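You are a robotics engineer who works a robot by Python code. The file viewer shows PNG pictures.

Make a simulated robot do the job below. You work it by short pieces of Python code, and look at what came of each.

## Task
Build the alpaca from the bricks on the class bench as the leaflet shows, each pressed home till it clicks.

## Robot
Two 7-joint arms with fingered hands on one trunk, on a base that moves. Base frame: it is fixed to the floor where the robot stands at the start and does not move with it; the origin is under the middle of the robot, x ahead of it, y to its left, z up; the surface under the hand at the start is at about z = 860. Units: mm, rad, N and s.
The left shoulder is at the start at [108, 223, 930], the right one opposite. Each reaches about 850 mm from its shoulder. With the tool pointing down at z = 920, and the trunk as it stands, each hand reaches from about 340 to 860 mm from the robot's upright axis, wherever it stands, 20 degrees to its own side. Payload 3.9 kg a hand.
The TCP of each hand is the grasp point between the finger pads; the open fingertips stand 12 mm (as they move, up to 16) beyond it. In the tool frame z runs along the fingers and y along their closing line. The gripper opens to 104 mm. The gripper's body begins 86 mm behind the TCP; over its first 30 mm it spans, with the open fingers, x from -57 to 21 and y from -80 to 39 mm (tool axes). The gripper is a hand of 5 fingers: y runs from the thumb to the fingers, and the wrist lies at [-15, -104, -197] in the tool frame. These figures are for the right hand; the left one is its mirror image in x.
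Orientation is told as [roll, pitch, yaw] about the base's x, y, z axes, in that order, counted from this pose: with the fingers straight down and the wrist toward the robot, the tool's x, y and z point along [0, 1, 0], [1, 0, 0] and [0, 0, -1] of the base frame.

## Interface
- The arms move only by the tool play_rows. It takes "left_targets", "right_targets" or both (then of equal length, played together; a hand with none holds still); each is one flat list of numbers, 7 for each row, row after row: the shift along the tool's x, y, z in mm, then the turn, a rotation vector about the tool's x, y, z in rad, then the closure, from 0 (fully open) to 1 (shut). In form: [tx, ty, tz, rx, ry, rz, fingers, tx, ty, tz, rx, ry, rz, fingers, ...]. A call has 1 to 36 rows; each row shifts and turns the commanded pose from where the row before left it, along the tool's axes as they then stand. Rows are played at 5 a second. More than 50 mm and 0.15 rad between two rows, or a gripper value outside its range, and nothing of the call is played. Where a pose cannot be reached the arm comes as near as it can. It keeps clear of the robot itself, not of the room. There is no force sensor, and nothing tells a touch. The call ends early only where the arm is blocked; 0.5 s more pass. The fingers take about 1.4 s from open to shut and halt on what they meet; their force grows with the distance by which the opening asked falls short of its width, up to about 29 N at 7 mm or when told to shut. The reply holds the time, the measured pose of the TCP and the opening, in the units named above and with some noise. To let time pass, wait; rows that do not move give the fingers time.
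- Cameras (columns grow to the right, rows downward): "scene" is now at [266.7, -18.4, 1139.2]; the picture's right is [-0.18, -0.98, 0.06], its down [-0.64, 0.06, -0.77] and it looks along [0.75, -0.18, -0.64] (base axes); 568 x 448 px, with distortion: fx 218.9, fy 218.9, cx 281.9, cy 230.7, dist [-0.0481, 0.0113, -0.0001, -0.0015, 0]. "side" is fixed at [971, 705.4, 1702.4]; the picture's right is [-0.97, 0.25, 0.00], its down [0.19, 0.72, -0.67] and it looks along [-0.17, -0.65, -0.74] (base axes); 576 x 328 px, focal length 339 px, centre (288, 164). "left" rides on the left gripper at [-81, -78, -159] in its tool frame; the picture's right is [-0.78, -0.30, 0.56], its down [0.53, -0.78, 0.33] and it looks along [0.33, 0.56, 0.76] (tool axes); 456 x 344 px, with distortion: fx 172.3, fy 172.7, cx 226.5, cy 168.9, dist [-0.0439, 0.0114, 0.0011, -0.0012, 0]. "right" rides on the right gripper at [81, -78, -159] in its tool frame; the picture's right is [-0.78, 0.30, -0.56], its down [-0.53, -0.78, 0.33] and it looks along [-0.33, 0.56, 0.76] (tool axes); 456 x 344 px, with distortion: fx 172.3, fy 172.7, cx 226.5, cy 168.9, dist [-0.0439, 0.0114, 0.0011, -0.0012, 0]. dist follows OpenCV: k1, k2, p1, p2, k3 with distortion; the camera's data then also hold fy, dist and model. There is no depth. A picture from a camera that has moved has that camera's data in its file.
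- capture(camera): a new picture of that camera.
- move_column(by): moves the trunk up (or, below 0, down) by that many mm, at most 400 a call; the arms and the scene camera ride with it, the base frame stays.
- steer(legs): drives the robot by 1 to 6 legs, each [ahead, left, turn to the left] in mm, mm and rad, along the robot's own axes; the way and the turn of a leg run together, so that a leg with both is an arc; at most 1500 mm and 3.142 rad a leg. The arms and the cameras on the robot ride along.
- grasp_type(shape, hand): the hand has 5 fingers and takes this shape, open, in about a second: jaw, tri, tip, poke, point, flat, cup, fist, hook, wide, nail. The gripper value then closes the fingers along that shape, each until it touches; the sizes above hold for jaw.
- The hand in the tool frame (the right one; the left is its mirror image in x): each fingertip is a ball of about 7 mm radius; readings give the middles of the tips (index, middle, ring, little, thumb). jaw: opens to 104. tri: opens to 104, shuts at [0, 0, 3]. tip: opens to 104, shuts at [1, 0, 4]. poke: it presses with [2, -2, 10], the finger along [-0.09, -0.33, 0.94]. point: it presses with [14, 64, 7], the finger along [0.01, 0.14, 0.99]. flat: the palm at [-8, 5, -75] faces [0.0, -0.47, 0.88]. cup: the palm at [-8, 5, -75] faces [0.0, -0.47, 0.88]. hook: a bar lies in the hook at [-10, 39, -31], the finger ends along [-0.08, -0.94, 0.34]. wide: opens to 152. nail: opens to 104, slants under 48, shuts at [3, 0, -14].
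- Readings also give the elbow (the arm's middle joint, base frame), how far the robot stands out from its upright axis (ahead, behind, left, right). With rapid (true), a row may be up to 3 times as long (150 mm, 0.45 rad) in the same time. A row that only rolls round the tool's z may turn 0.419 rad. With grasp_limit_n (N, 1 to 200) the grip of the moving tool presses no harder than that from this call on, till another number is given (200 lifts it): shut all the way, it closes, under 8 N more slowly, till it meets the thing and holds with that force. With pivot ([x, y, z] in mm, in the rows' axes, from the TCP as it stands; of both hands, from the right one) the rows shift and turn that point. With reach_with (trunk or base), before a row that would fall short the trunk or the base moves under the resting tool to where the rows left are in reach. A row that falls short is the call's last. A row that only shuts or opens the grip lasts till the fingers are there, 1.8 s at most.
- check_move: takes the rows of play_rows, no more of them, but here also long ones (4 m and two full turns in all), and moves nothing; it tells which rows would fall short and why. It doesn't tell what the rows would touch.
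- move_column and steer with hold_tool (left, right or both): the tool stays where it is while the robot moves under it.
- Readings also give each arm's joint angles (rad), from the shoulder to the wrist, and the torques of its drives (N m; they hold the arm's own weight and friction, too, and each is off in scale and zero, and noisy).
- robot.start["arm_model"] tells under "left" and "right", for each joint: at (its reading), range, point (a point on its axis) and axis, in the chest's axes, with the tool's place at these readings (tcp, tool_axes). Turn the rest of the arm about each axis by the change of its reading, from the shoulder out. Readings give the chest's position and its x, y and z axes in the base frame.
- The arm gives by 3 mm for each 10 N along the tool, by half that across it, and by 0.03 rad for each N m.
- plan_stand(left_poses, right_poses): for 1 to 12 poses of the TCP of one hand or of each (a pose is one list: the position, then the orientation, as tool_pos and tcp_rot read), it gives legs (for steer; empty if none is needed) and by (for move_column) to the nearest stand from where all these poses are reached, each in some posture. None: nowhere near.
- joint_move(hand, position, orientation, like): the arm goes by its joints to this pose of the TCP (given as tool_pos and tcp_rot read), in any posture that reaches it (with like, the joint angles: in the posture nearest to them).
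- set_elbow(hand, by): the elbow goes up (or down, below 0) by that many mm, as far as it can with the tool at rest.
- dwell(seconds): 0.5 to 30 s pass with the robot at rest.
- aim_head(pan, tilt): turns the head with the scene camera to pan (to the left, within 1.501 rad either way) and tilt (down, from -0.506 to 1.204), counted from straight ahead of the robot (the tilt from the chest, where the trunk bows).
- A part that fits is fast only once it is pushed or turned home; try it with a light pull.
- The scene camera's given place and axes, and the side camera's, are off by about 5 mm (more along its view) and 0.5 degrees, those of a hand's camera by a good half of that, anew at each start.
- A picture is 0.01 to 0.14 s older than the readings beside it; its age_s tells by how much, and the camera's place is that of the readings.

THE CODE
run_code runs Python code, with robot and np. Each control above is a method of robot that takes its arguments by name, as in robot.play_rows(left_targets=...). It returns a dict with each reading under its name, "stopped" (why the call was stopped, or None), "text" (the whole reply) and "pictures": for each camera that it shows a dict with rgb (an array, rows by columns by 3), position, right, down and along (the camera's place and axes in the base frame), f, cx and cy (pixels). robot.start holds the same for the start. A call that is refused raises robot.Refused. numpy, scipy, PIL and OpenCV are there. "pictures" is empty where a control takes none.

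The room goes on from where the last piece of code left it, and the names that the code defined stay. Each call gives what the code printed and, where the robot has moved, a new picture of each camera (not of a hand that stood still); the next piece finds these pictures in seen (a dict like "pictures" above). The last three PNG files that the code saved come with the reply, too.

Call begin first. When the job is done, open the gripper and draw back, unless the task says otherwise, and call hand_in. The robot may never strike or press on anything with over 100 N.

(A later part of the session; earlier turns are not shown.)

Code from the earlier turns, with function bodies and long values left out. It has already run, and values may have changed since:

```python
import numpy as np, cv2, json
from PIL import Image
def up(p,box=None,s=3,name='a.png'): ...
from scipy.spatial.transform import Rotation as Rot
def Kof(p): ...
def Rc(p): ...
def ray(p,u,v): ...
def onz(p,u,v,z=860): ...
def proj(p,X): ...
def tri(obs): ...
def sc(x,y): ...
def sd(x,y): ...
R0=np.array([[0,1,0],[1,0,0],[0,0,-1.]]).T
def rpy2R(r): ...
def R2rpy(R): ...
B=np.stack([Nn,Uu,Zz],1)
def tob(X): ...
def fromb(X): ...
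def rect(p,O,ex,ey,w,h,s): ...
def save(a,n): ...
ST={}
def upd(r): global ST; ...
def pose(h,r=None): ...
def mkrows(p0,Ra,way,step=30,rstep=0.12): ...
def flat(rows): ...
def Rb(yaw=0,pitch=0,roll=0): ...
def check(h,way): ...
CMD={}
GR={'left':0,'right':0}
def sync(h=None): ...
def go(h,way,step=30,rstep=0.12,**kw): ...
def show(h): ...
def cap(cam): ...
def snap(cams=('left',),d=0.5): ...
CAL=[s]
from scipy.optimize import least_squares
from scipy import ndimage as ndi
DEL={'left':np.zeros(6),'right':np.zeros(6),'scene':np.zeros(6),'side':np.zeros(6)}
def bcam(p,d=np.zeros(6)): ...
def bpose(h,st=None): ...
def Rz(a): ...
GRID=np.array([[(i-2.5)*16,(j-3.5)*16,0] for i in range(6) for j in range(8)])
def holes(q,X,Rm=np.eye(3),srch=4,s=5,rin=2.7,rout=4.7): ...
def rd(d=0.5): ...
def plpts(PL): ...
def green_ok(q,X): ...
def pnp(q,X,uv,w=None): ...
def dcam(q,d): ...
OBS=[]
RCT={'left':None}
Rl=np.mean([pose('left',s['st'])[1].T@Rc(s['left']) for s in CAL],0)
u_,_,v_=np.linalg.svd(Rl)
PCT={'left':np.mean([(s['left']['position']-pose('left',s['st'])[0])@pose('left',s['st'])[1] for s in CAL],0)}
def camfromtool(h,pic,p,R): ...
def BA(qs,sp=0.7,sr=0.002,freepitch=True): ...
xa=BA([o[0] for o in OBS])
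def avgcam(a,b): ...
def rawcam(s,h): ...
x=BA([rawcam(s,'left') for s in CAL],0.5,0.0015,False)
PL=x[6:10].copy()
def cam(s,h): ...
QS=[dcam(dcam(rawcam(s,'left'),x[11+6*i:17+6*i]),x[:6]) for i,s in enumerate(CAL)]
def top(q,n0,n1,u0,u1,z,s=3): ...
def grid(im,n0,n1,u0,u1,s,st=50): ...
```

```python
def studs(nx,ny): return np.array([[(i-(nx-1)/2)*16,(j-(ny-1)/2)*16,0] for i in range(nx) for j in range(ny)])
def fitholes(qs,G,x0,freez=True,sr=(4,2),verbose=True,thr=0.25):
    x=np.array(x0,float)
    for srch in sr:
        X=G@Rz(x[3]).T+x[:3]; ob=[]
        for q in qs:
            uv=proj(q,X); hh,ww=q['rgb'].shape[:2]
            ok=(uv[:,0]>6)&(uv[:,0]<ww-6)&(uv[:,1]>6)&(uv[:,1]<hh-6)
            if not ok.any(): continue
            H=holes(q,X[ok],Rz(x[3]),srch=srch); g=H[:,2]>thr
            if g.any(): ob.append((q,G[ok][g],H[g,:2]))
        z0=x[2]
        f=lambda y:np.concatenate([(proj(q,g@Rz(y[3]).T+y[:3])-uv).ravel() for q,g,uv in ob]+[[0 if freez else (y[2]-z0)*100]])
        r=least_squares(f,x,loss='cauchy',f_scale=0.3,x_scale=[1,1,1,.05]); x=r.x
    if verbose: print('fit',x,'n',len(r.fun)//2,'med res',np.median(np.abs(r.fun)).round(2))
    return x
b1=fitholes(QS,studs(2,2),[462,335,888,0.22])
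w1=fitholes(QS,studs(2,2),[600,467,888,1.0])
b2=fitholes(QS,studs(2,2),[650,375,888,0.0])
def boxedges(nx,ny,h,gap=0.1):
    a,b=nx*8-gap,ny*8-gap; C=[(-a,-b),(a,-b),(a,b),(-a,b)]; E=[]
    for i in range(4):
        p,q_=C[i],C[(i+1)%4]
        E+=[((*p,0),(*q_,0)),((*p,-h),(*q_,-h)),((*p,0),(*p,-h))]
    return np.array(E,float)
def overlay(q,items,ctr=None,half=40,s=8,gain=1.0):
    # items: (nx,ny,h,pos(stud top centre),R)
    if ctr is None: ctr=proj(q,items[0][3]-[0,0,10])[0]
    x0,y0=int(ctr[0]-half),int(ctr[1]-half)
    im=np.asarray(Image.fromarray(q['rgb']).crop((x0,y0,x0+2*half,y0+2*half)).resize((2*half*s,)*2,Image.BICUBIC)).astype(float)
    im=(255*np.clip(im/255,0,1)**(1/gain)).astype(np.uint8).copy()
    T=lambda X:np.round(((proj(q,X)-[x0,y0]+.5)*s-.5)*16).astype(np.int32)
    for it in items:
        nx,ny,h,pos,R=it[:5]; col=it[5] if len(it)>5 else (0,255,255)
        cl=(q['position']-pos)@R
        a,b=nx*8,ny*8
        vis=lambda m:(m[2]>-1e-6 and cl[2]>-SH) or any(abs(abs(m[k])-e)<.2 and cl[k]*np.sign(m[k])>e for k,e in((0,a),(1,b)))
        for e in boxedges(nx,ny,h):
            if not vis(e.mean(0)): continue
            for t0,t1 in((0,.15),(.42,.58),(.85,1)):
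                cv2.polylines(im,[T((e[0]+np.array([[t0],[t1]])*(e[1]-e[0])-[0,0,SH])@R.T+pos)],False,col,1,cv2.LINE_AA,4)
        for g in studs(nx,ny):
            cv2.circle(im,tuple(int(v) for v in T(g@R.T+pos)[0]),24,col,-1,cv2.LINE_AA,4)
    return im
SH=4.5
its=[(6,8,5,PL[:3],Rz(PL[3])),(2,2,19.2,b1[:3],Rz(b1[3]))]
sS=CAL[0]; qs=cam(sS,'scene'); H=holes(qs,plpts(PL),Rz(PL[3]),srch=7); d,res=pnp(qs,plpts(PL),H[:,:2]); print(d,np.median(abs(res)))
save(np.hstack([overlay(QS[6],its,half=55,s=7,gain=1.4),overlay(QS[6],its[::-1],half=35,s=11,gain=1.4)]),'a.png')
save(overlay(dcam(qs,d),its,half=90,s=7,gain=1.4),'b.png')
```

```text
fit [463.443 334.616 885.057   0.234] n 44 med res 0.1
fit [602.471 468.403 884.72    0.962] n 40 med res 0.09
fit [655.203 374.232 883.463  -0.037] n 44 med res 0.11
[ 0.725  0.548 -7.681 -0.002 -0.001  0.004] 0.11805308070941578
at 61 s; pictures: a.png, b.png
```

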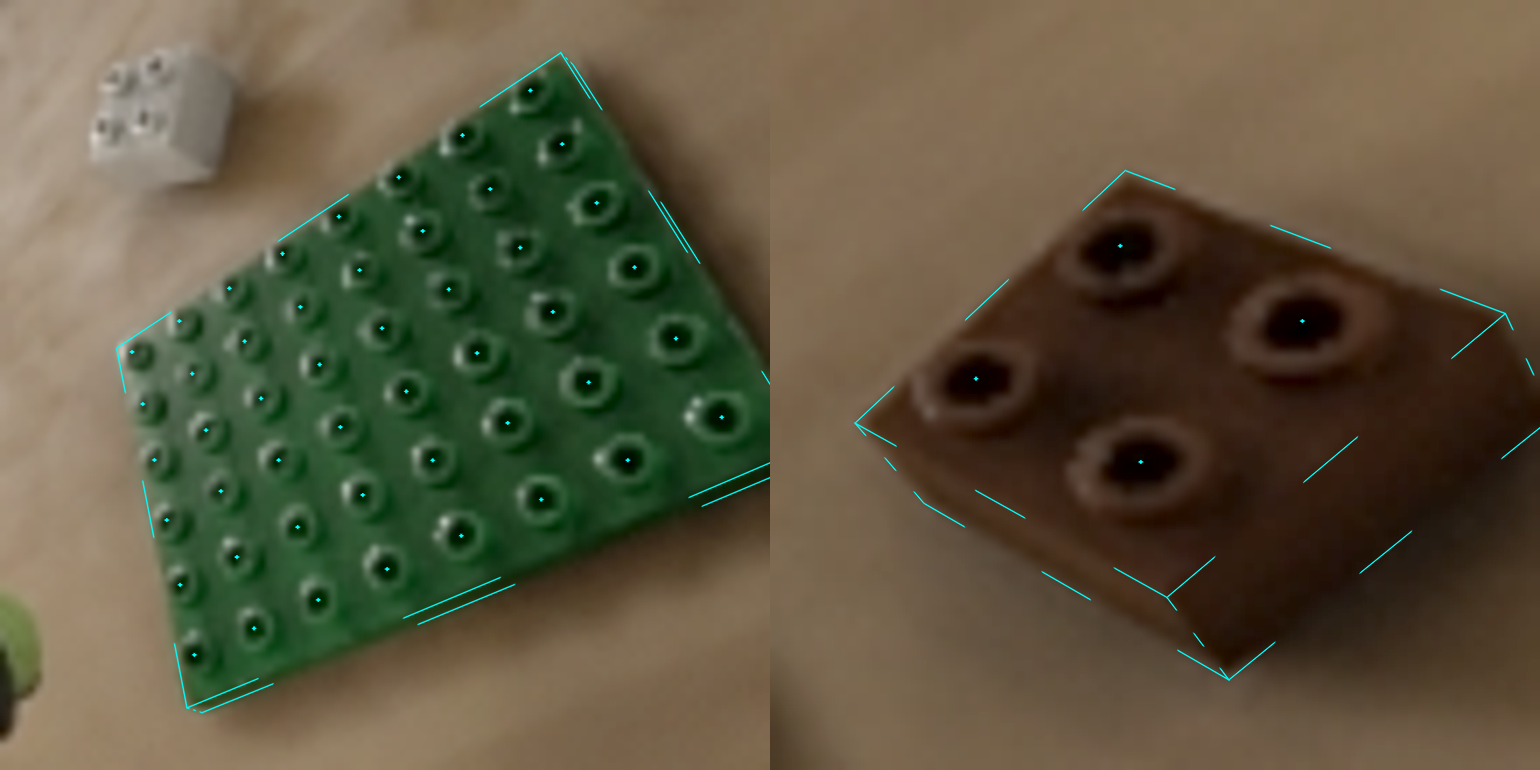

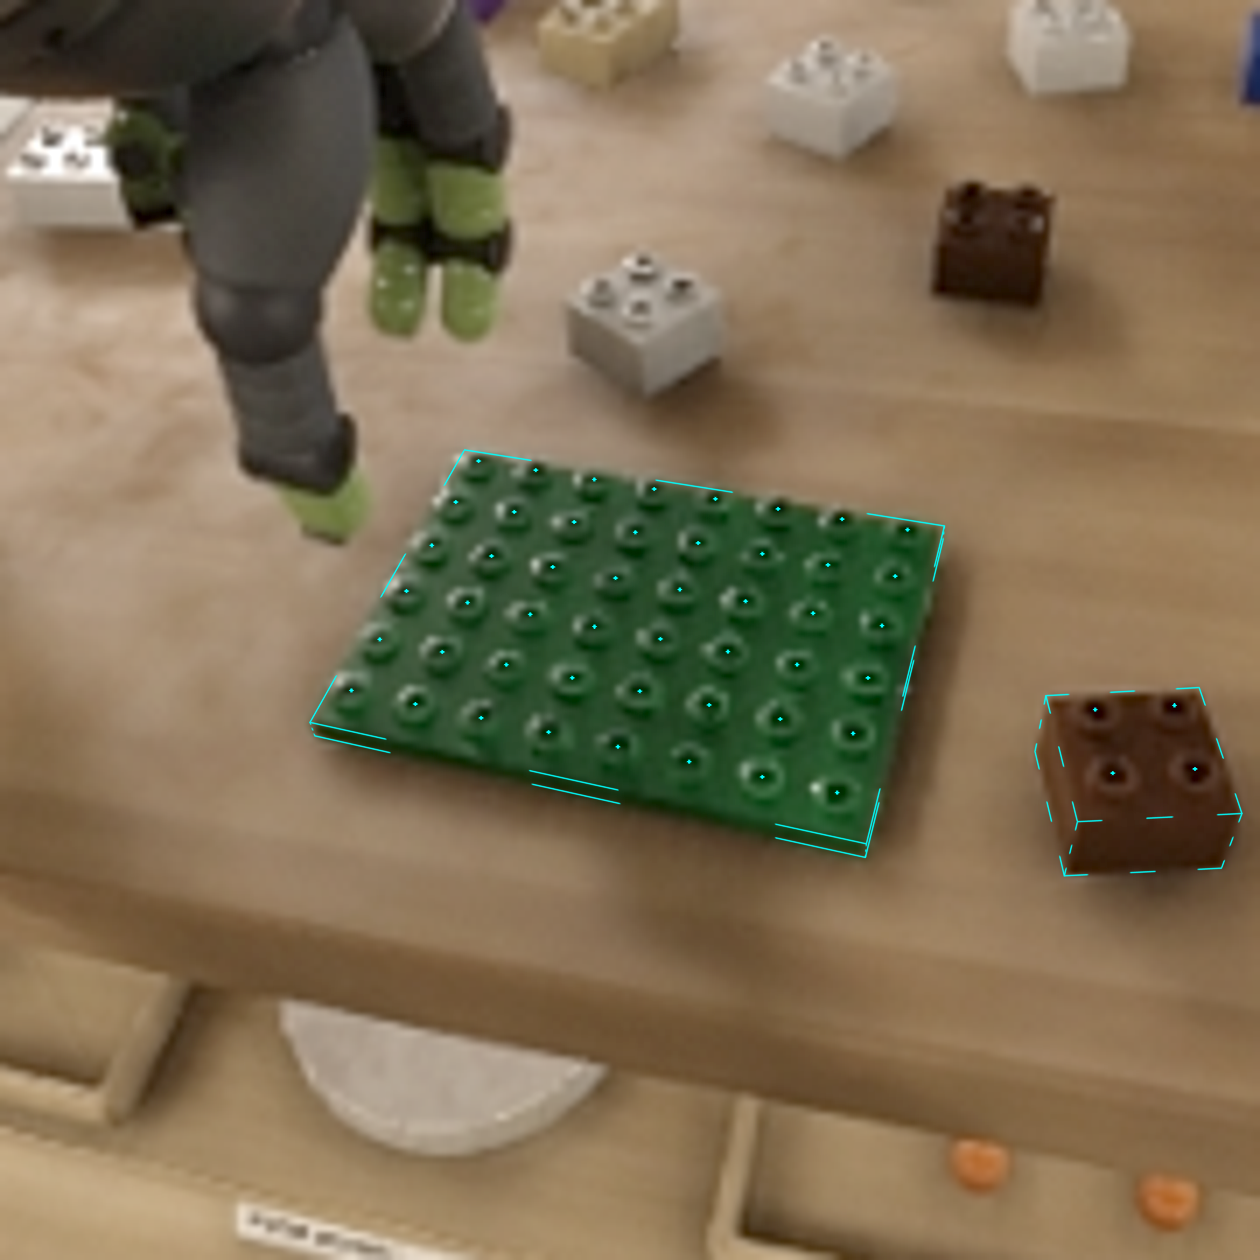

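```python
DEL['scene']=d.copy(); ZT=860.8; PH=6.1
def Rt(yaw=0,pitch=0,roll=0): return Rot.from_euler('xyz',[roll,pitch,yaw]).as_matrix()@R0   # bench frame
def cmdb(h): return tob(CMD[h][0]),B.T@CMD[h][1]
def gob(h,way,**kw): return go(h,[(fromb(w[0]),B@w[1])+tuple(w[2:]) for w in way],**kw)
def toolfromcam(h,q):
    # q: corrected camera -> tool pose
    Rd=Rot.from_rotvec(DEL[h][3:]).as_matrix(); Rr=Rc(q)@Rd.T; o=q['position']-Rr@DEL[h][:3]
    R=Rr@RCT[h].T; return o-R@PCT[h],R
def yawof(R): return Rot.from_matrix(R@R0.T).as_euler('xyz')
def tipsov(im,q,h,st,ctr,half,s):
    p,R=toolfromcam(h,q); x0,y0=int(ctr[0]-half),int(ctr[1]-half)
    for t in np.array(st[h+'_fingertips'])[[0,1,4]]:
        X=p+R@t; uv=(proj(q,X)[0]-[x0,y0]+.5)*s; rad=7*q['f']/((X-q['position'])@q['along'])*s
        cv2.circle(im,(int(uv[0]),int(uv[1])),int(rad),(255,0,255),1,cv2.LINE_AA)
    return im
gob('left',[(np.array([b1[0],b1[1],940]),Rt(b1[3]),0.5),(np.array([b1[0],b1[1],910]),Rt(b1[3]),0.5)])
s=snap(('left','scene')); show('left'); q=cam(s,'left'); p,R=toolfromcam('left',q); print(p,yawof(R))
bb=fitholes([q],studs(2,2),b1,False)
ctr=(235,200)
im=overlay(q,[(2,2,19.2,bb[:3],Rz(bb[3]))],ctr,55,8,1.4); tipsov(im,q,'left',s['st'],ctr,55,8)
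save(np.hstack([im,overlay(cam(s,'scene'),[(2,2,19.2,bb[:3],Rz(bb[3]))],None,55,8,1.4)]),'a.png')
```

```text
left bench [460.4 336.  912.8] err [-3.   1.4  2.8] roterr [-0.003  0.004 -0.005] open 51.5 t 63.7
[460.382 335.576 913.161] [-0.002  0.003  0.229]
fit [463.596 333.856 885.057   0.232] n 4 med res 0.07
at 64 s; pictures: scene, left, side, a.png
```

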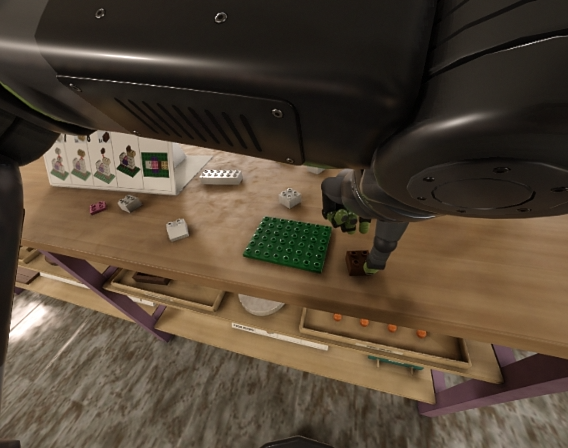

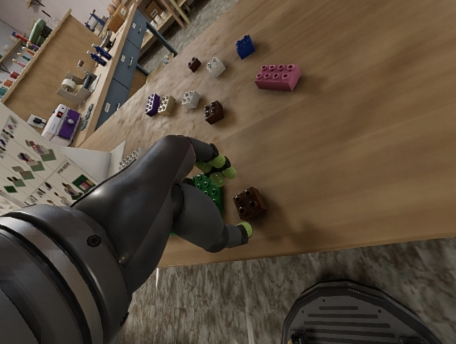

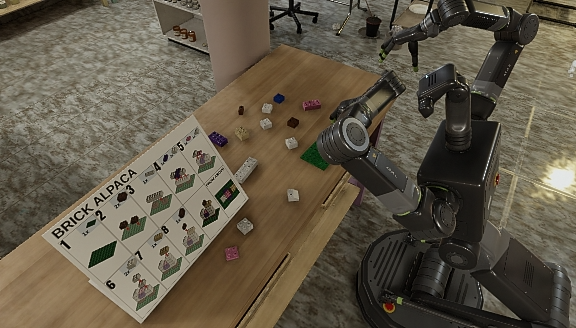

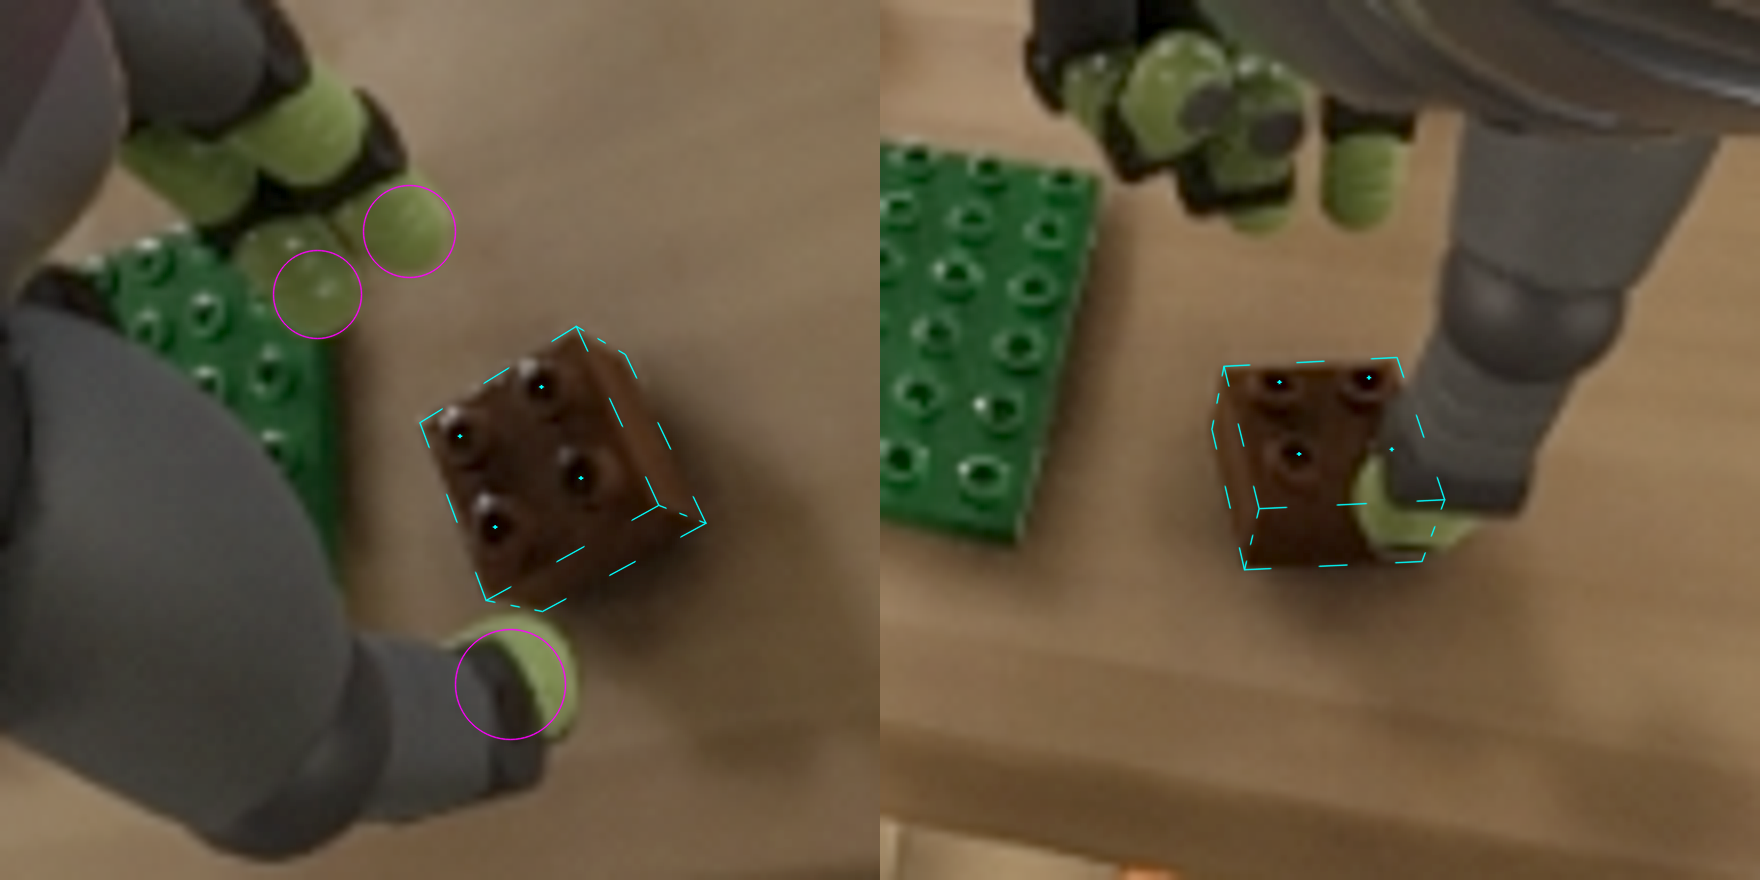

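```python
def meas(h,s):
    return toolfromcam(h,cam(s,h))
def nudge(h,dp=(0,0,0),dr=(0,0,0),g=None,step=10,**kw):
    p,R=cmdb(h); return gob(h,[(p+np.array(dp,float),Rot.from_rotvec(dr).as_matrix()@R,GR[h] if g is None else g)],step=step,**kw)
def rerr(Rgoal,R): return Rot.from_matrix(Rgoal@R.T).as_rotvec()
tg=np.array([463.5,334.2,878.5])
nudge('left',tg+[0,0,15]-p,rerr(Rt(0.233),R))
s=snap(); p,R=meas('left',s); print(p,yawof(R))
nudge('left',tg-p,step=6)
s=snap(('left','scene')); p,R=meas('left',s); print(p,yawof(R)); q=cam(s,'left')
bb=fitholes([q],studs(2,2),b1,False); print('in tool',(bb[:3]-p)@R)
def look(s,items,h='left',cams=('left','scene'),half=45,sc=9,gain=1.4,qs=None,name='a.png',ctr=None):
    ims=[]
    for cn in cams:
        q=qs[cn] if qs else cam(s,cn)
        c_=proj(q,(items[0][3]-[0,0,10]) if ctr is None else ctr)[0]
        ims.append(overlay(q,items,c_,half,sc,gain))
    save(np.hstack(ims),name)
look(s,[(2,2,19.2,bb[:3],Rz(bb[3]))])
```

```text
[465.066 334.309 892.975] [ 0.    -0.006  0.238]
[463.27  333.329 878.36 ] [ 0.    -0.005  0.238]
fit [463.949 334.157 885.057   0.229] n 4 med res 0.05
in tool [ 0.646  0.888 -6.693]
at 67 s; pictures: scene, left, side, a.png
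```

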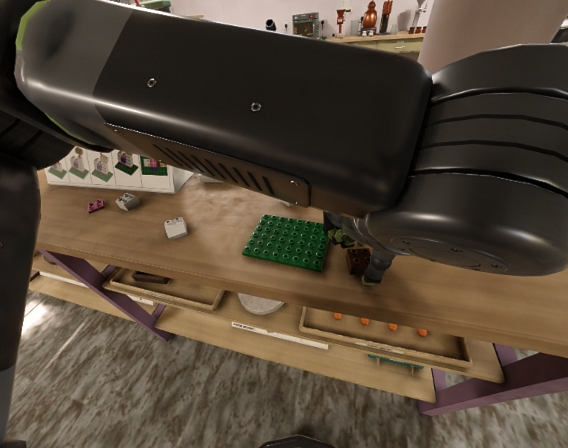

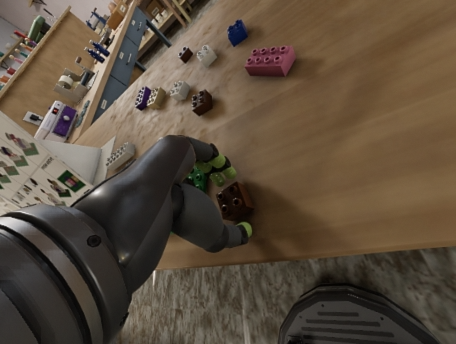

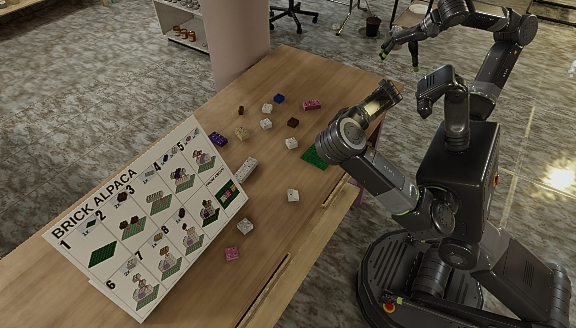

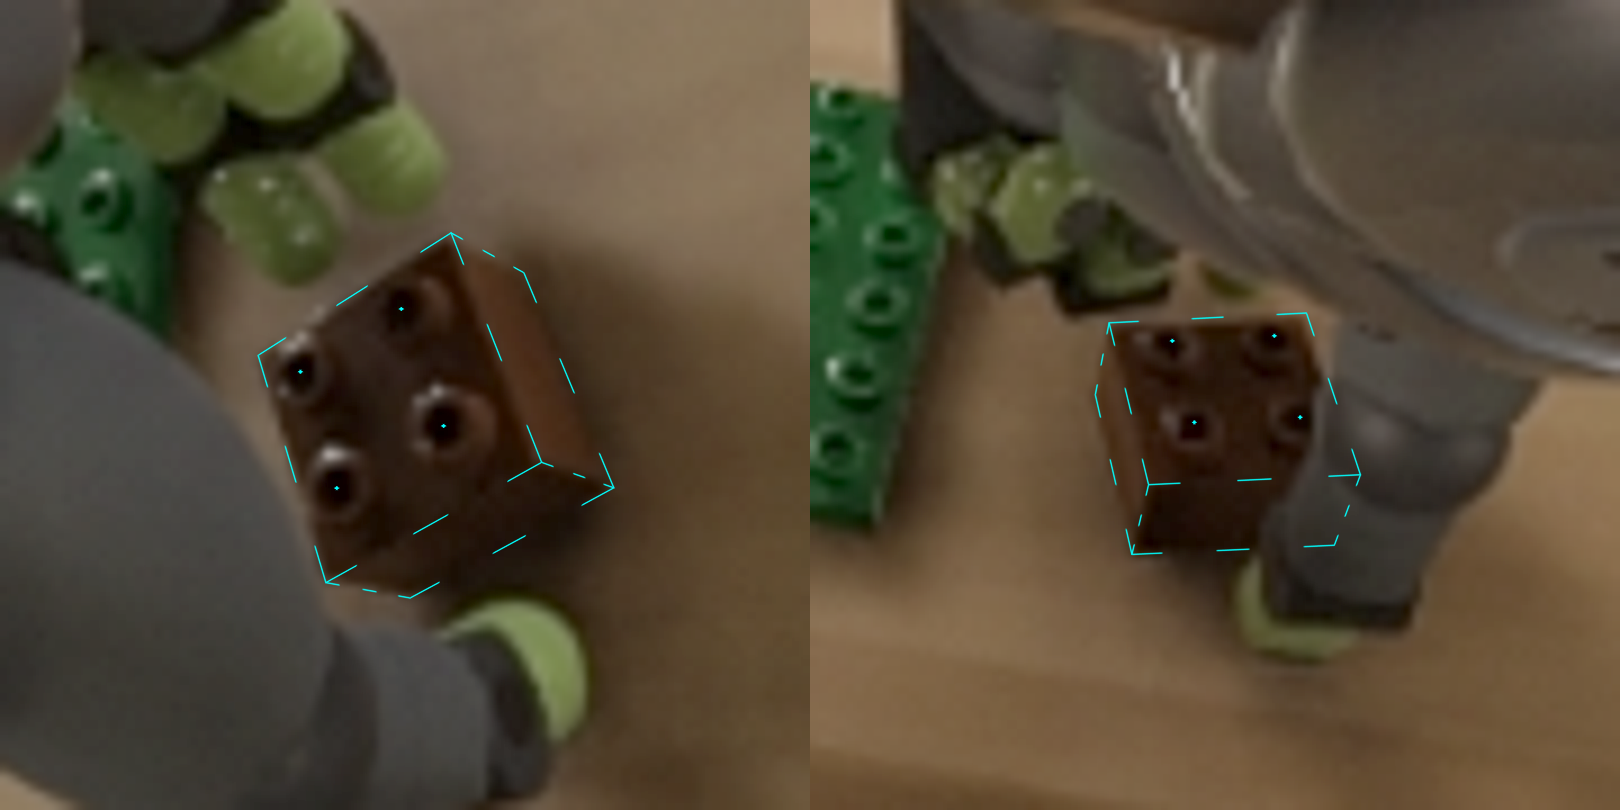

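```python
def grip(h,g,lim=None,n=1):
    kw={} if lim is None else {'grasp_limit_n':lim}
    r=upd(robot.play_rows(**{h+'_targets':[0,0,0,0,0,0,float(g)]*n},**kw)); GR[h]=g; return r
grip('left',0.62); grip('left',1.0,12)
s=snap(('left','scene')); p,R=meas('left',s); print(p,yawof(R),ST['left_opening'],ST['left_fingertips']); q=cam(s,'left')
bb=fitholes([q],studs(2,2),bb,False); print('in tool',(bb[:3]-p)@R)
look(s,[(2,2,19.2,bb[:3],Rz(bb[3]))])
```

```text
[463.277 333.333 878.365] [ 0.    -0.005  0.238] 28.1 [[-8.0, 20.4, 4.6], [8.6, 19.6, 4.4], [24.8, -6.7, -64.0], [35.2, -7.2, -68.8], [0.3, -21.7, 2.8]]
fit [463.113 334.556 885.057   0.243] n 4 med res 0.19
in tool [ 1.229  0.162 -6.691]
at 70 s; pictures: scene, left, side, a.png
```

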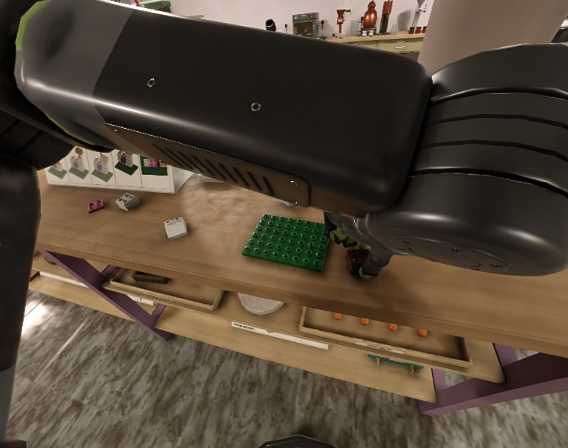

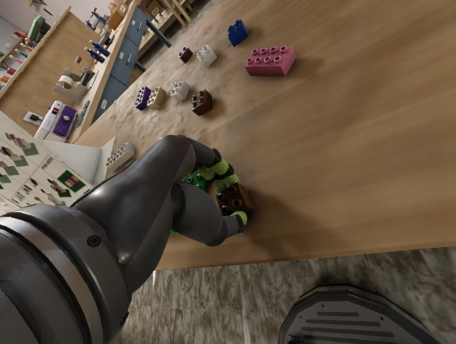

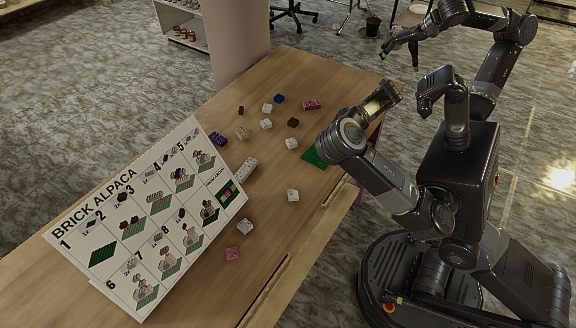

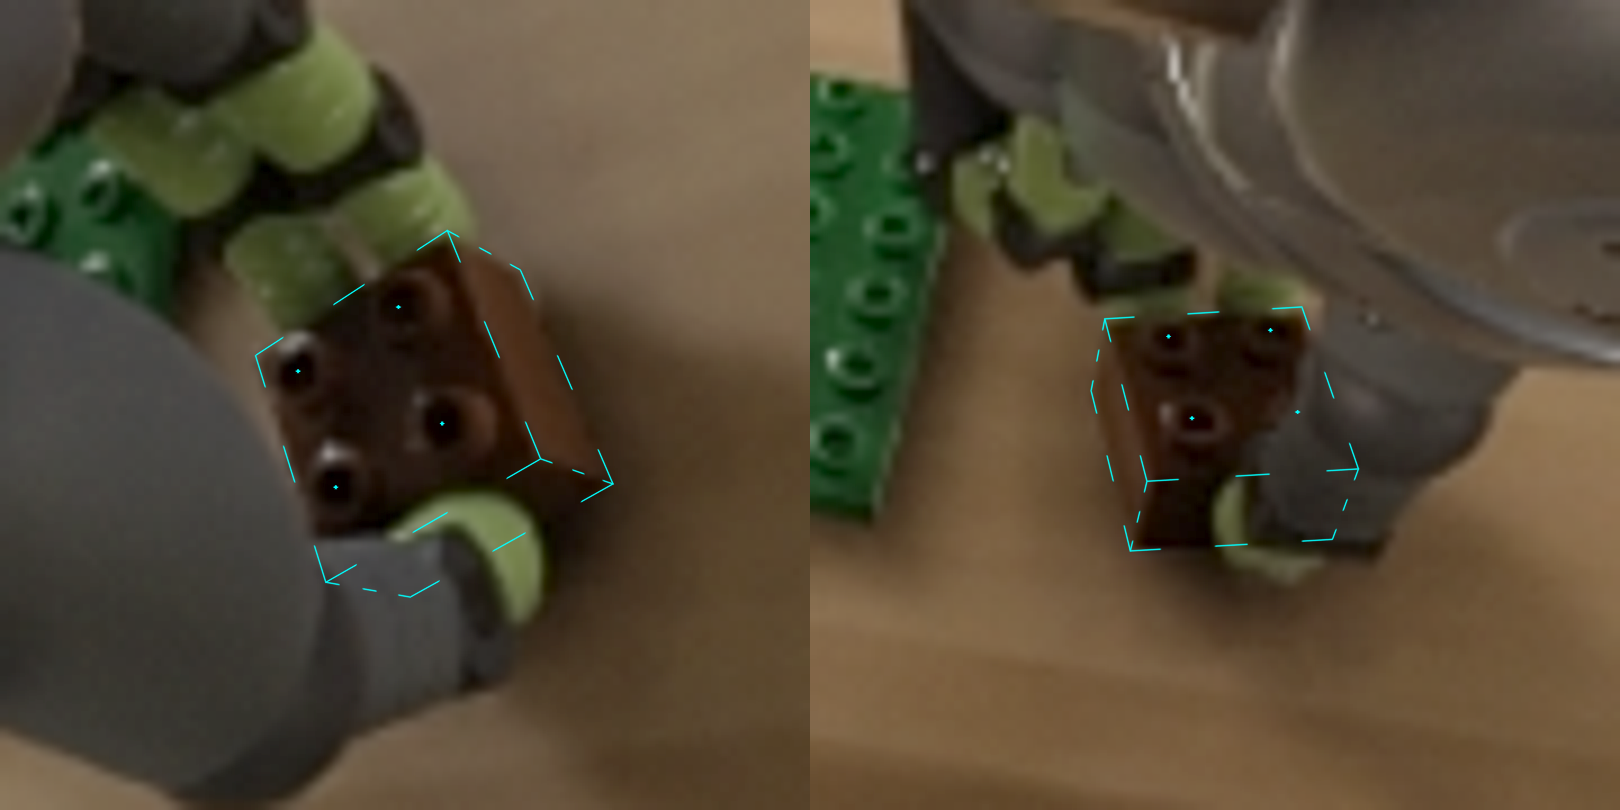

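```python
s0=s
grip('left',1.0,200,2)
s1=snap(('left',)); print(ST['left_opening'],ST['left_fingertips'])
nudge('left',(0,0,10),step=4); nudge('left',(0,0,35),step=12)
s=snap(('left','scene')); p,R=meas('left',s); print(p,yawof(R),ST['left_opening'],ST['left_fingertips'])
def toolcam(h,pic):
    return dcam(camfromtool(h,pic,np.zeros(3),R0),DEL[h])   # camera in a frame with TCP at 0, tool straight down, yaw 0
hb=np.array([0.2,1.2,6.7,0.0])
ims=[]
for ss in (s0,s1,s):
    qt=toolcam('left',ss['left']); x=fitholes([qt],studs(2,2),hb,False); ims.append(overlay(qt,[(2,2,19.2,x[:3],Rz(x[3]))],None,28,10,1.5))
save(np.hstack(ims),'a.png')
```

```text
23.9 [[-8.5, 20.2, 3.8], [10.0, 19.9, 2.6], [25.3, -3.7, -65.6], [37.2, -5.7, -69.6], [0.0, -19.1, 3.1]]
[463.634 332.287 923.371] [-0.001 -0.006  0.238] 23.9 [[-8.5, 20.2, 3.8], [10.0, 19.9, 2.6], [25.3, -3.7, -65.6], [37.2, -5.7, -69.6], [0.0, -19.1, 3.1]]
fit [0.166 1.225 6.7   0.004] n 4 med res 0.15
fit [0.281 1.408 6.7   0.01 ] n 4 med res 0.14
fit [0.207 1.344 6.7   0.008] n 4 med res 0.15
at 73 s; pictures: scene, left, side, a.png
```

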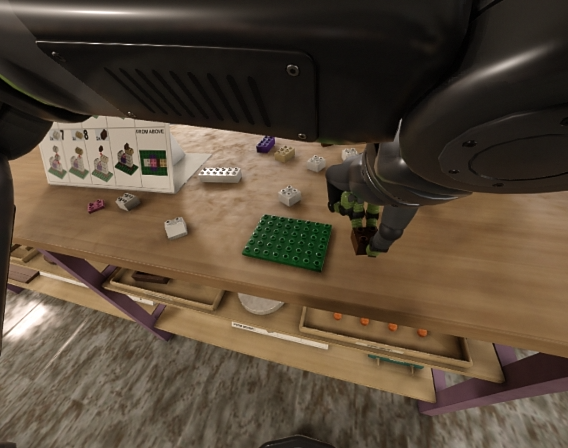

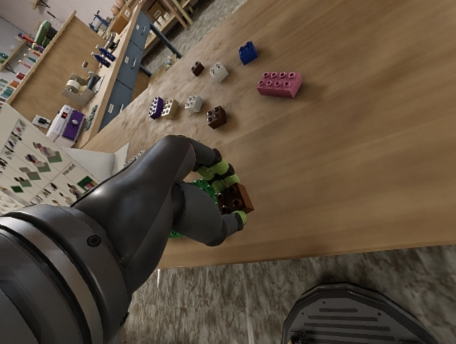

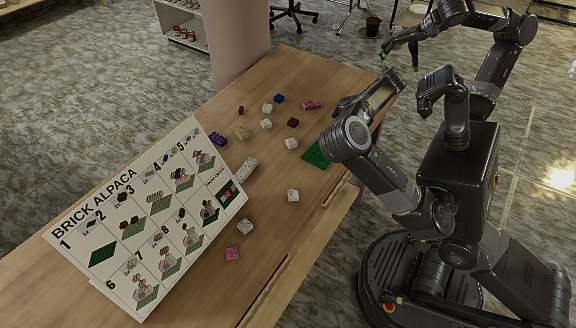

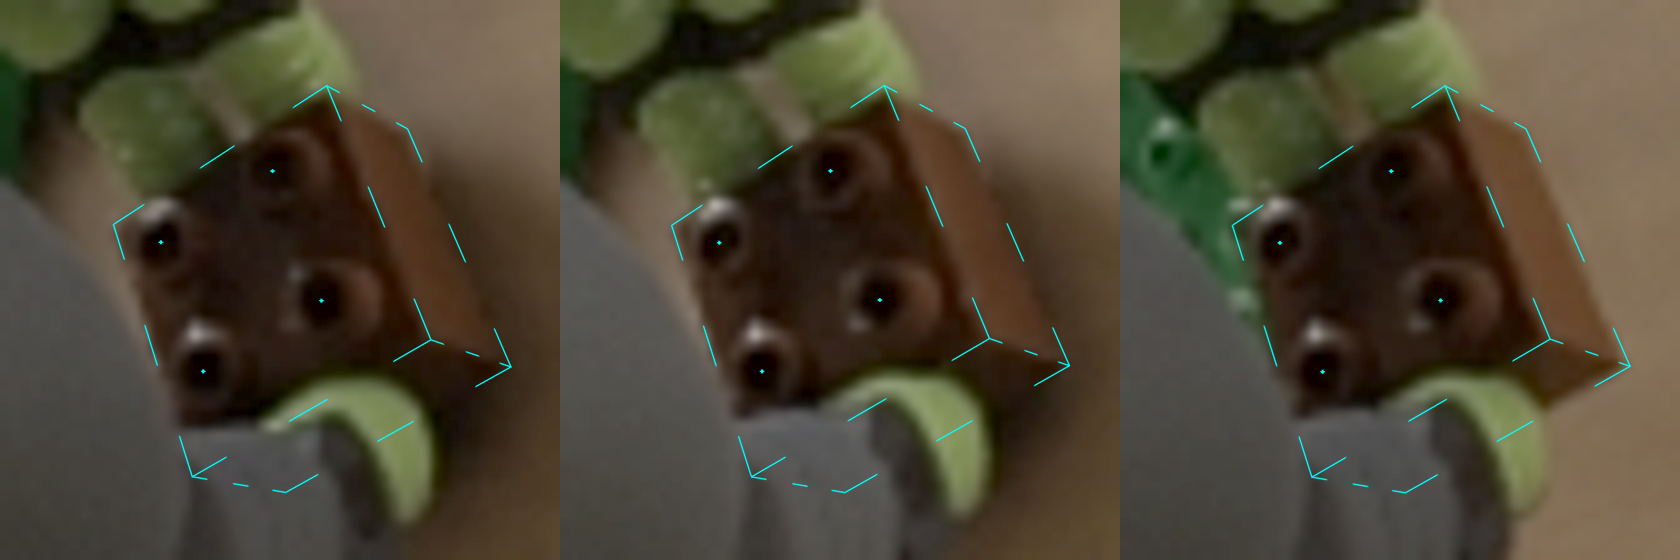

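```python
BUILT=[]   # (nx,ny,h,cx,cy,ztop of studs rel. plate stud top, stud list or None)
def plate2w(c): return Rz(PL[3])@np.array(c,float)+PL[:3]
def occl(q,X,boxes):
    # boxes: (nx,ny,h,pos,R); True where the sight line to X meets a box (grown a little)
    o=q['position']; out=np.zeros(len(X),bool)
    for nx,ny,h,pos,R in boxes:
        ol=(o-pos)@R; Xl=(X-pos)@R; d=ol-Xl; lo=np.array([-nx*8-3.5,-ny*8-3.5,-SH-h]); hi=np.array([nx*8+3.5,ny*8+3.5,-0.6])
        t1=(lo-Xl)/d; t2=(hi-Xl)/d; tn=np.minimum(t1,t2).max(1); tf=np.maximum(t1,t2).min(1)
        out|=(tf>np.maximum(tn,1e-4))
    return out
def builtboxes(): return [(b[0],b[1],b[2],plate2w(b[3:6]),Rz(PL[3])) for b in BUILT]
def locate(s,cn,held=None,sig=(2,2,0.5,.0015,.0015,.004),verbose=False,srs=(4,2)):
    q0=cam(s,cn); X=plpts(PL); boxes=builtboxes()+([held] if held else [])
    piv=plate2w([0,0,20])
    def mv(e):
        q=dict(q0); Rr=Rot.from_rotvec(e[3:]).as_matrix(); q['position']=piv+Rr@(q0['position']-piv)+e[:3]; q['right'],q['down'],q['along']=(Rr@Rc(q0)).T; return q
    e=np.zeros(6)
    for sr in srs:
        q=mv(e); ok=green_ok(q,X)&~occl(q,X,boxes)
        if ok.sum()<2: print('few studs',ok.sum()); return q0,e,0
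        H=holes(q,X[ok],Rz(PL[3]),srch=sr); g=H[:,2]>0.2; Xo=X[ok][g]; uv=H[g,:2]
        def f(e):
            r=(proj(mv(e),Xo)-uv).ravel()/0.15; r=np.sign(r)*np.sqrt(4*np.log1p(r*r/4)) if sr<3 else np.sign(r)*np.sqrt(2*25*(np.sqrt(1+r*r/25)-1))
            return np.r_[r,e/np.array(sig)]
        e=least_squares(f,e,x_scale=np.array(sig)).x
    res=np.linalg.norm(proj(mv(e),Xo)-uv,axis=1)
    if verbose: print(cn,'studs',len(Xo),'inl',(res<.5).sum(),'e',e[:3],e[3:]*1000)
    return mv(e),e,(res<.5).sum()
def held2w(hb,p,R):
    Rw=R@R0.T; return p+Rw@hb[:3],Rw@Rz(hb[3])
def status(spec,tgt,cams=('left','scene'),refit=True,G=None,verbose=True,d=0.5):
    # spec=(nx,ny,h); tgt=(cx,cy,seated stud top rel plate); returns brick error in plate frame
    global hb
    s=snap(cams,d); 
    if refit:
        x=fitholes([toolcam('left',s['left'])],studs(*spec[:2]) if G is None else G,hb,False,(3,1.5),False); dh=x-hb; hb=x
    else: dh=np.zeros(4)
    p,R=meas('left',s); pos,Rw=held2w(hb,p,R)
    q,e,n=locate(s,'left',(*spec,pos,Rw)); p,R=toolfromcam('left',q); pos,Rw=held2w(hb,p,R)
    err=(pos-plate2w(tgt))@Rz(PL[3]); re=Rot.from_matrix(Rz(PL[3]).T@Rw).as_rotvec()
    qs={'left':q}
    for cn in cams[1:]: qs[cn]=locate(s,cn,(*spec,pos,Rw),sig=(2,2,1,.002,.002,.003))[0]
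    if verbose: print('err',err.round(2),'rot',re.round(3),'| n',n,'e',e[:3].round(1),'| dh',dh.round(2),'| cmd-meas',(cmdb('left')[0]-p).round(1))
    s.update(err=err,re=re,qs=qs,item=(*spec,pos,Rw),p=p,R=R); return s
def align(spec,tgt,hov,tol=0.3,n=5,gain=0.9,**kw):
    for i in range(n):
        s=status(spec,tgt,**kw); e=s['err']-[0,0,hov]
        if np.hypot(*e[:2])<tol and abs(e[2])<0.8 and np.abs(s['re']).max()<0.006: break
        if i<n-1: nudge('left',-gain*(Rz(PL[3])@e),-gain*(Rz(PL[3])@s['re'])*(np.abs(s['re'])>0.003),step=8)
    return s
hb=x.copy(); spec=(2,2,19.2); tgt=(0,32,19.2)
def above(tgt,hov):
    Rw=Rz(PL[3]-hb[3]); return plate2w(tgt)+[0,0,hov]-Rw@hb[:3],Rw@R0
pa,Ra=above(tgt,25); gob('left',[(np.r_[pa[:2],max(pa[2],cmdb('left')[0][2])],Ra,1),(pa,Ra,1)],step=20)
s=align(spec,tgt,14,tol=0.6,n=3)
s=align(spec,tgt,7.5)
look(s,[s['item'],(2,2,19.2,plate2w(tgt),Rz(PL[3]),(255,255,0))][:1]+[(6,8,6,PL[:3],Rz(PL[3]),(255,255,0))],qs=s['qs'])
```

```text
err [-0.68 -1.02 28.25] rot [ 0.002 -0.    -0.024] | n 37 e [0.1 0.  0.3] | dh [-0.68 -0.98  0.   -0.02] | cmd-meas [-0.   0.  -3.2]
err [-1.55 -0.09 14.42] rot [-0.006 -0.002 -0.006] | n 34 e [-0.3 -0.3 -0.6] | dh [-0.02  0.    0.    0.  ] | cmd-meas [ 1.4 -0.  -2.3]
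err [ 0.9  -0.52 13.73] rot [ 0.003  0.002 -0.012] | n 35 e [-0.2 -0.2  0.6] | dh [ 0.06  0.    0.   -0.01] | cmd-meas [ 0.5  0.5 -1.9]
err [ 0.91 -0.42 13.65] rot [ 0.003  0.002 -0.014] | n 35 e [-0.1 -0.1  0.6] | dh [-0.  0.  0. -0.] | cmd-meas [ 0.5  0.4 -1.9]
err [-0.39 -0.14  8.45] rot [0.002 0.005 0.007] | n 34 e [-1.   0.2 -0.2] | dh [-0.02  0.03  0.    0.  ] | cmd-meas [ 1.   0.5 -2.2]
err [ 0.24 -0.13  7.33] rot [ 0.006 -0.004  0.   ] | n 34 e [-0.2 -0.2 -0.1] | dh [ 0. -0.  0.  0.] | cmd-meas [ 0.7  0.6 -1.9]
at 81 s; pictures: scene, left, side, a.png
```

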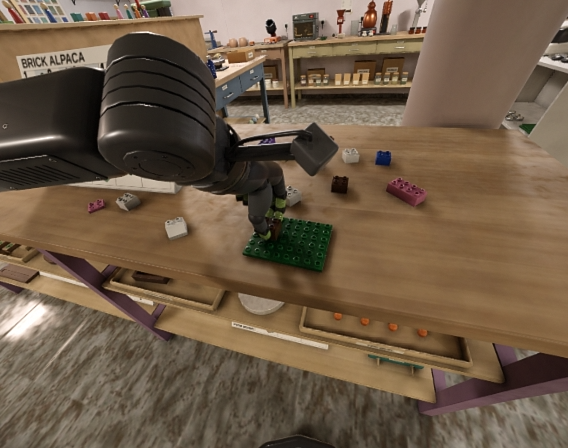

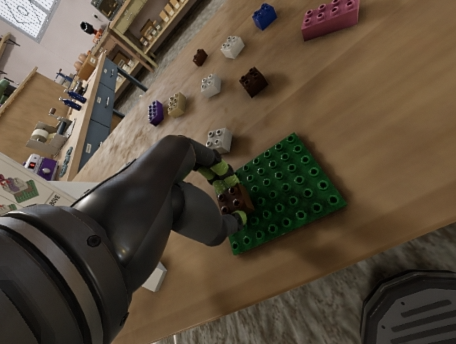

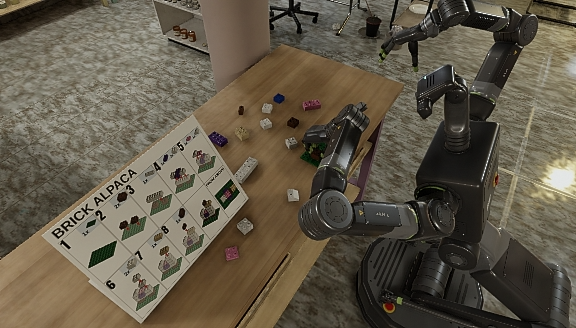

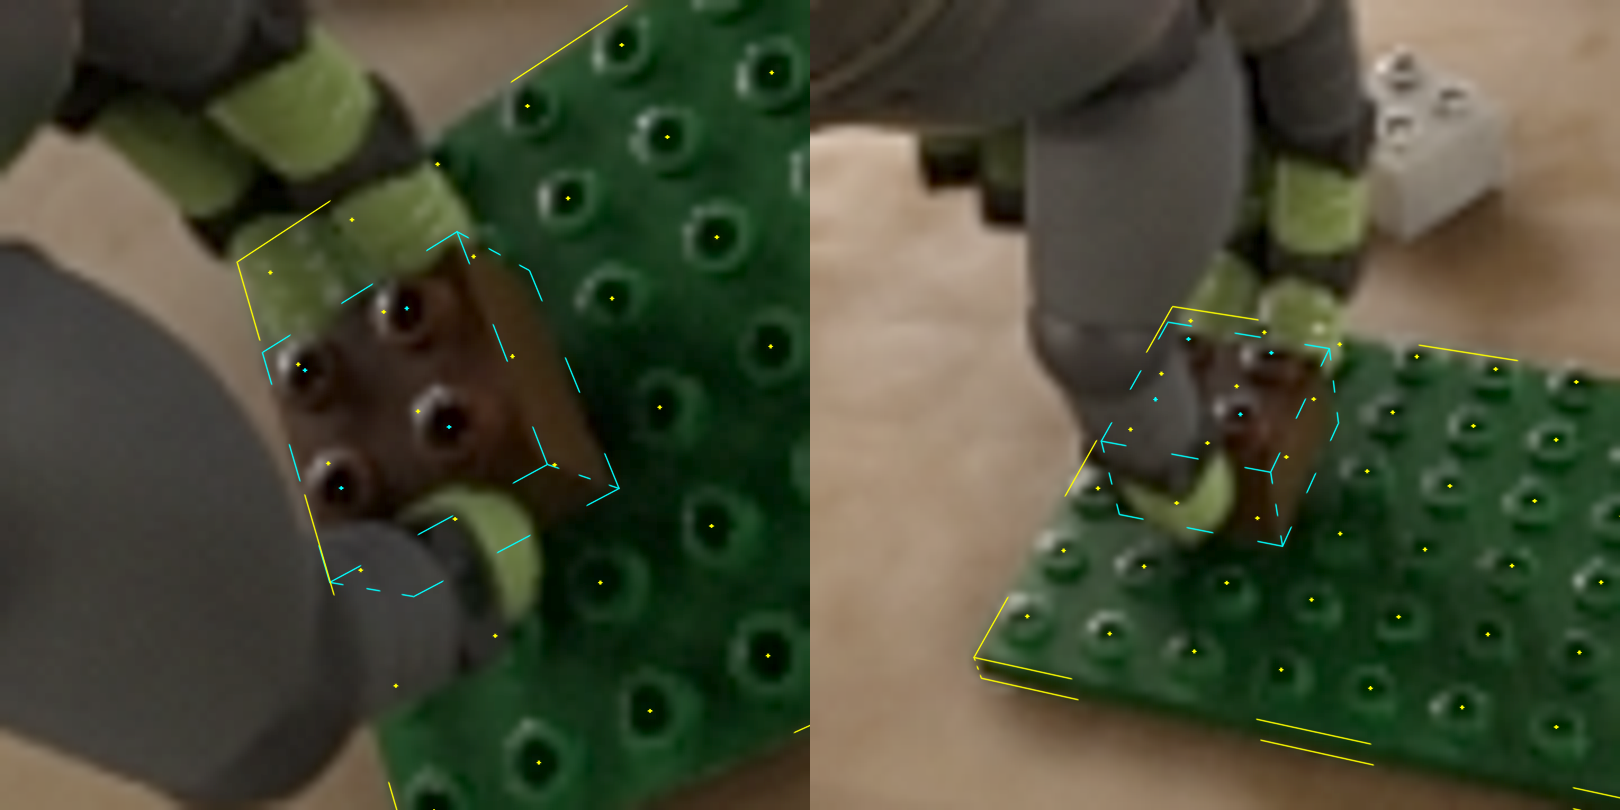

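```python
AM=robot.start['arm_model']
def fk(h,st):
    m=AM[h]; Rm=np.eye(3); t=np.zeros(3); pts=[];axs=[]
    for i in range(7):
        a=Rm@np.array(m['axis'][i]); o=Rm@np.array(m['point'][i])+t; pts.append(o); axs.append(a)
        Rj=Rot.from_rotvec(a*(st[h+'_joint angles'][i]-m['at'][i])).as_matrix(); Rm=Rj@Rm; t=Rj@(t-o)+o
    tcp=Rm@np.array(m['tcp'])+t; C=B.T@np.array(st['chest axes']).T; c0=tob(st['chest position'])
    return C@tcp+c0,np.array(pts)@C.T+c0,np.array(axs)@C.T
def force(h,st,st0):
    tcp,pts,axs=fk(h,st); J=np.cross(axs,(tcp-pts)/1000)
    dt=np.array(st[h+'_joint torques'])-np.array(st0[h+'_joint torques']); w=1/np.array([1,1,.7,.7,.3,.3,.3])
    return -np.linalg.lstsq(J*w[:,None],dt*w,rcond=None)[0]   # force on the hand
print(fk('left',ST)[0],bpose('left')[0],ST['left_fingertips'],ST['left_opening'])
x2=fitholes([s['qs']['left'],s['qs']['scene']],studs(2,2),np.r_[s['item'][3],PL[3]],True,(2,1.5),thr=0.35); print((x2[:3]-plate2w(tgt))@Rz(PL[3]))
st0=s['st']
for i in range(5):
    e=s['err']; corr=-0.6*(Rz(PL[3])@np.r_[e[:2],0]) if e[2]>5.2 else np.zeros(3)
    nudge('left',corr+[0,0,-1.5]); s=status(spec,tgt); print('   F',force('left',s['st'],st0).round(1))
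look(s,[s['item']]+[(6,8,6,PL[:3],Rz(PL[3]),(255,255,0))],qs=s['qs'])
```

```text
[495.931 478.166 893.862] [496.96  477.832 891.7  ] [[-8.0, 19.5, 4.2], [10.2, 20.6, 2.6], [25.3, -3.7, -65.6], [37.2, -5.7, -69.6], [0.0, -19.1, 3.1]] 23.4
fit [496.774 478.39  897.648  -0.078] n 7 med res 0.13
[0.534 0.049 6.61 ]
err [-0.11  0.36  6.14] rot [ 0.005 -0.004 -0.002] | n 33 e [-0.5 -0.3 -0. ] | dh [ 0.02 -0.01  0.   -0.  ] | cmd-meas [ 0.8  0.2 -2.2]
   F [-0.1 -0.2  0.3]
err [-0.11  0.11  5.51] rot [ 0.005 -0.004  0.006] | n 34 e [-0.5 -0.2 -0. ] | dh [-0.03  0.15  0.    0.01] | cmd-meas [ 0.9  0.3 -3.1]
   F [0.  0.2 1.4]
err [-0.27  0.76  4.83] rot [ 0.004 -0.008  0.026] | n 34 e [-0.  -0.4  0.2] | dh [-0.13  0.39  0.    0.02] | cmd-meas [ 0.9  0.  -3.9]
   F [-0.8  1.   4.8]
err [-0.19  0.99  4.65] rot [ 0.004 -0.009  0.027] | n 34 e [-0.  -0.4  0.3] | dh [0.01 0.24 0.   0.  ] | cmd-meas [ 0.8  0.  -5.2]
   F [-0.7  1.7  6.4]
err [ 0.21 -0.78  3.38] rot [ 0.005 -0.007 -0.006] | n 33 e [-0.1 -0.7  0.2] | dh [ 0.08 -0.36  0.   -0.02] | cmd-meas [ 0.7  1.5 -5.5]
   F [-0.9  0.9  6.5]
at 86 s; pictures: scene, left, side, a.png
```

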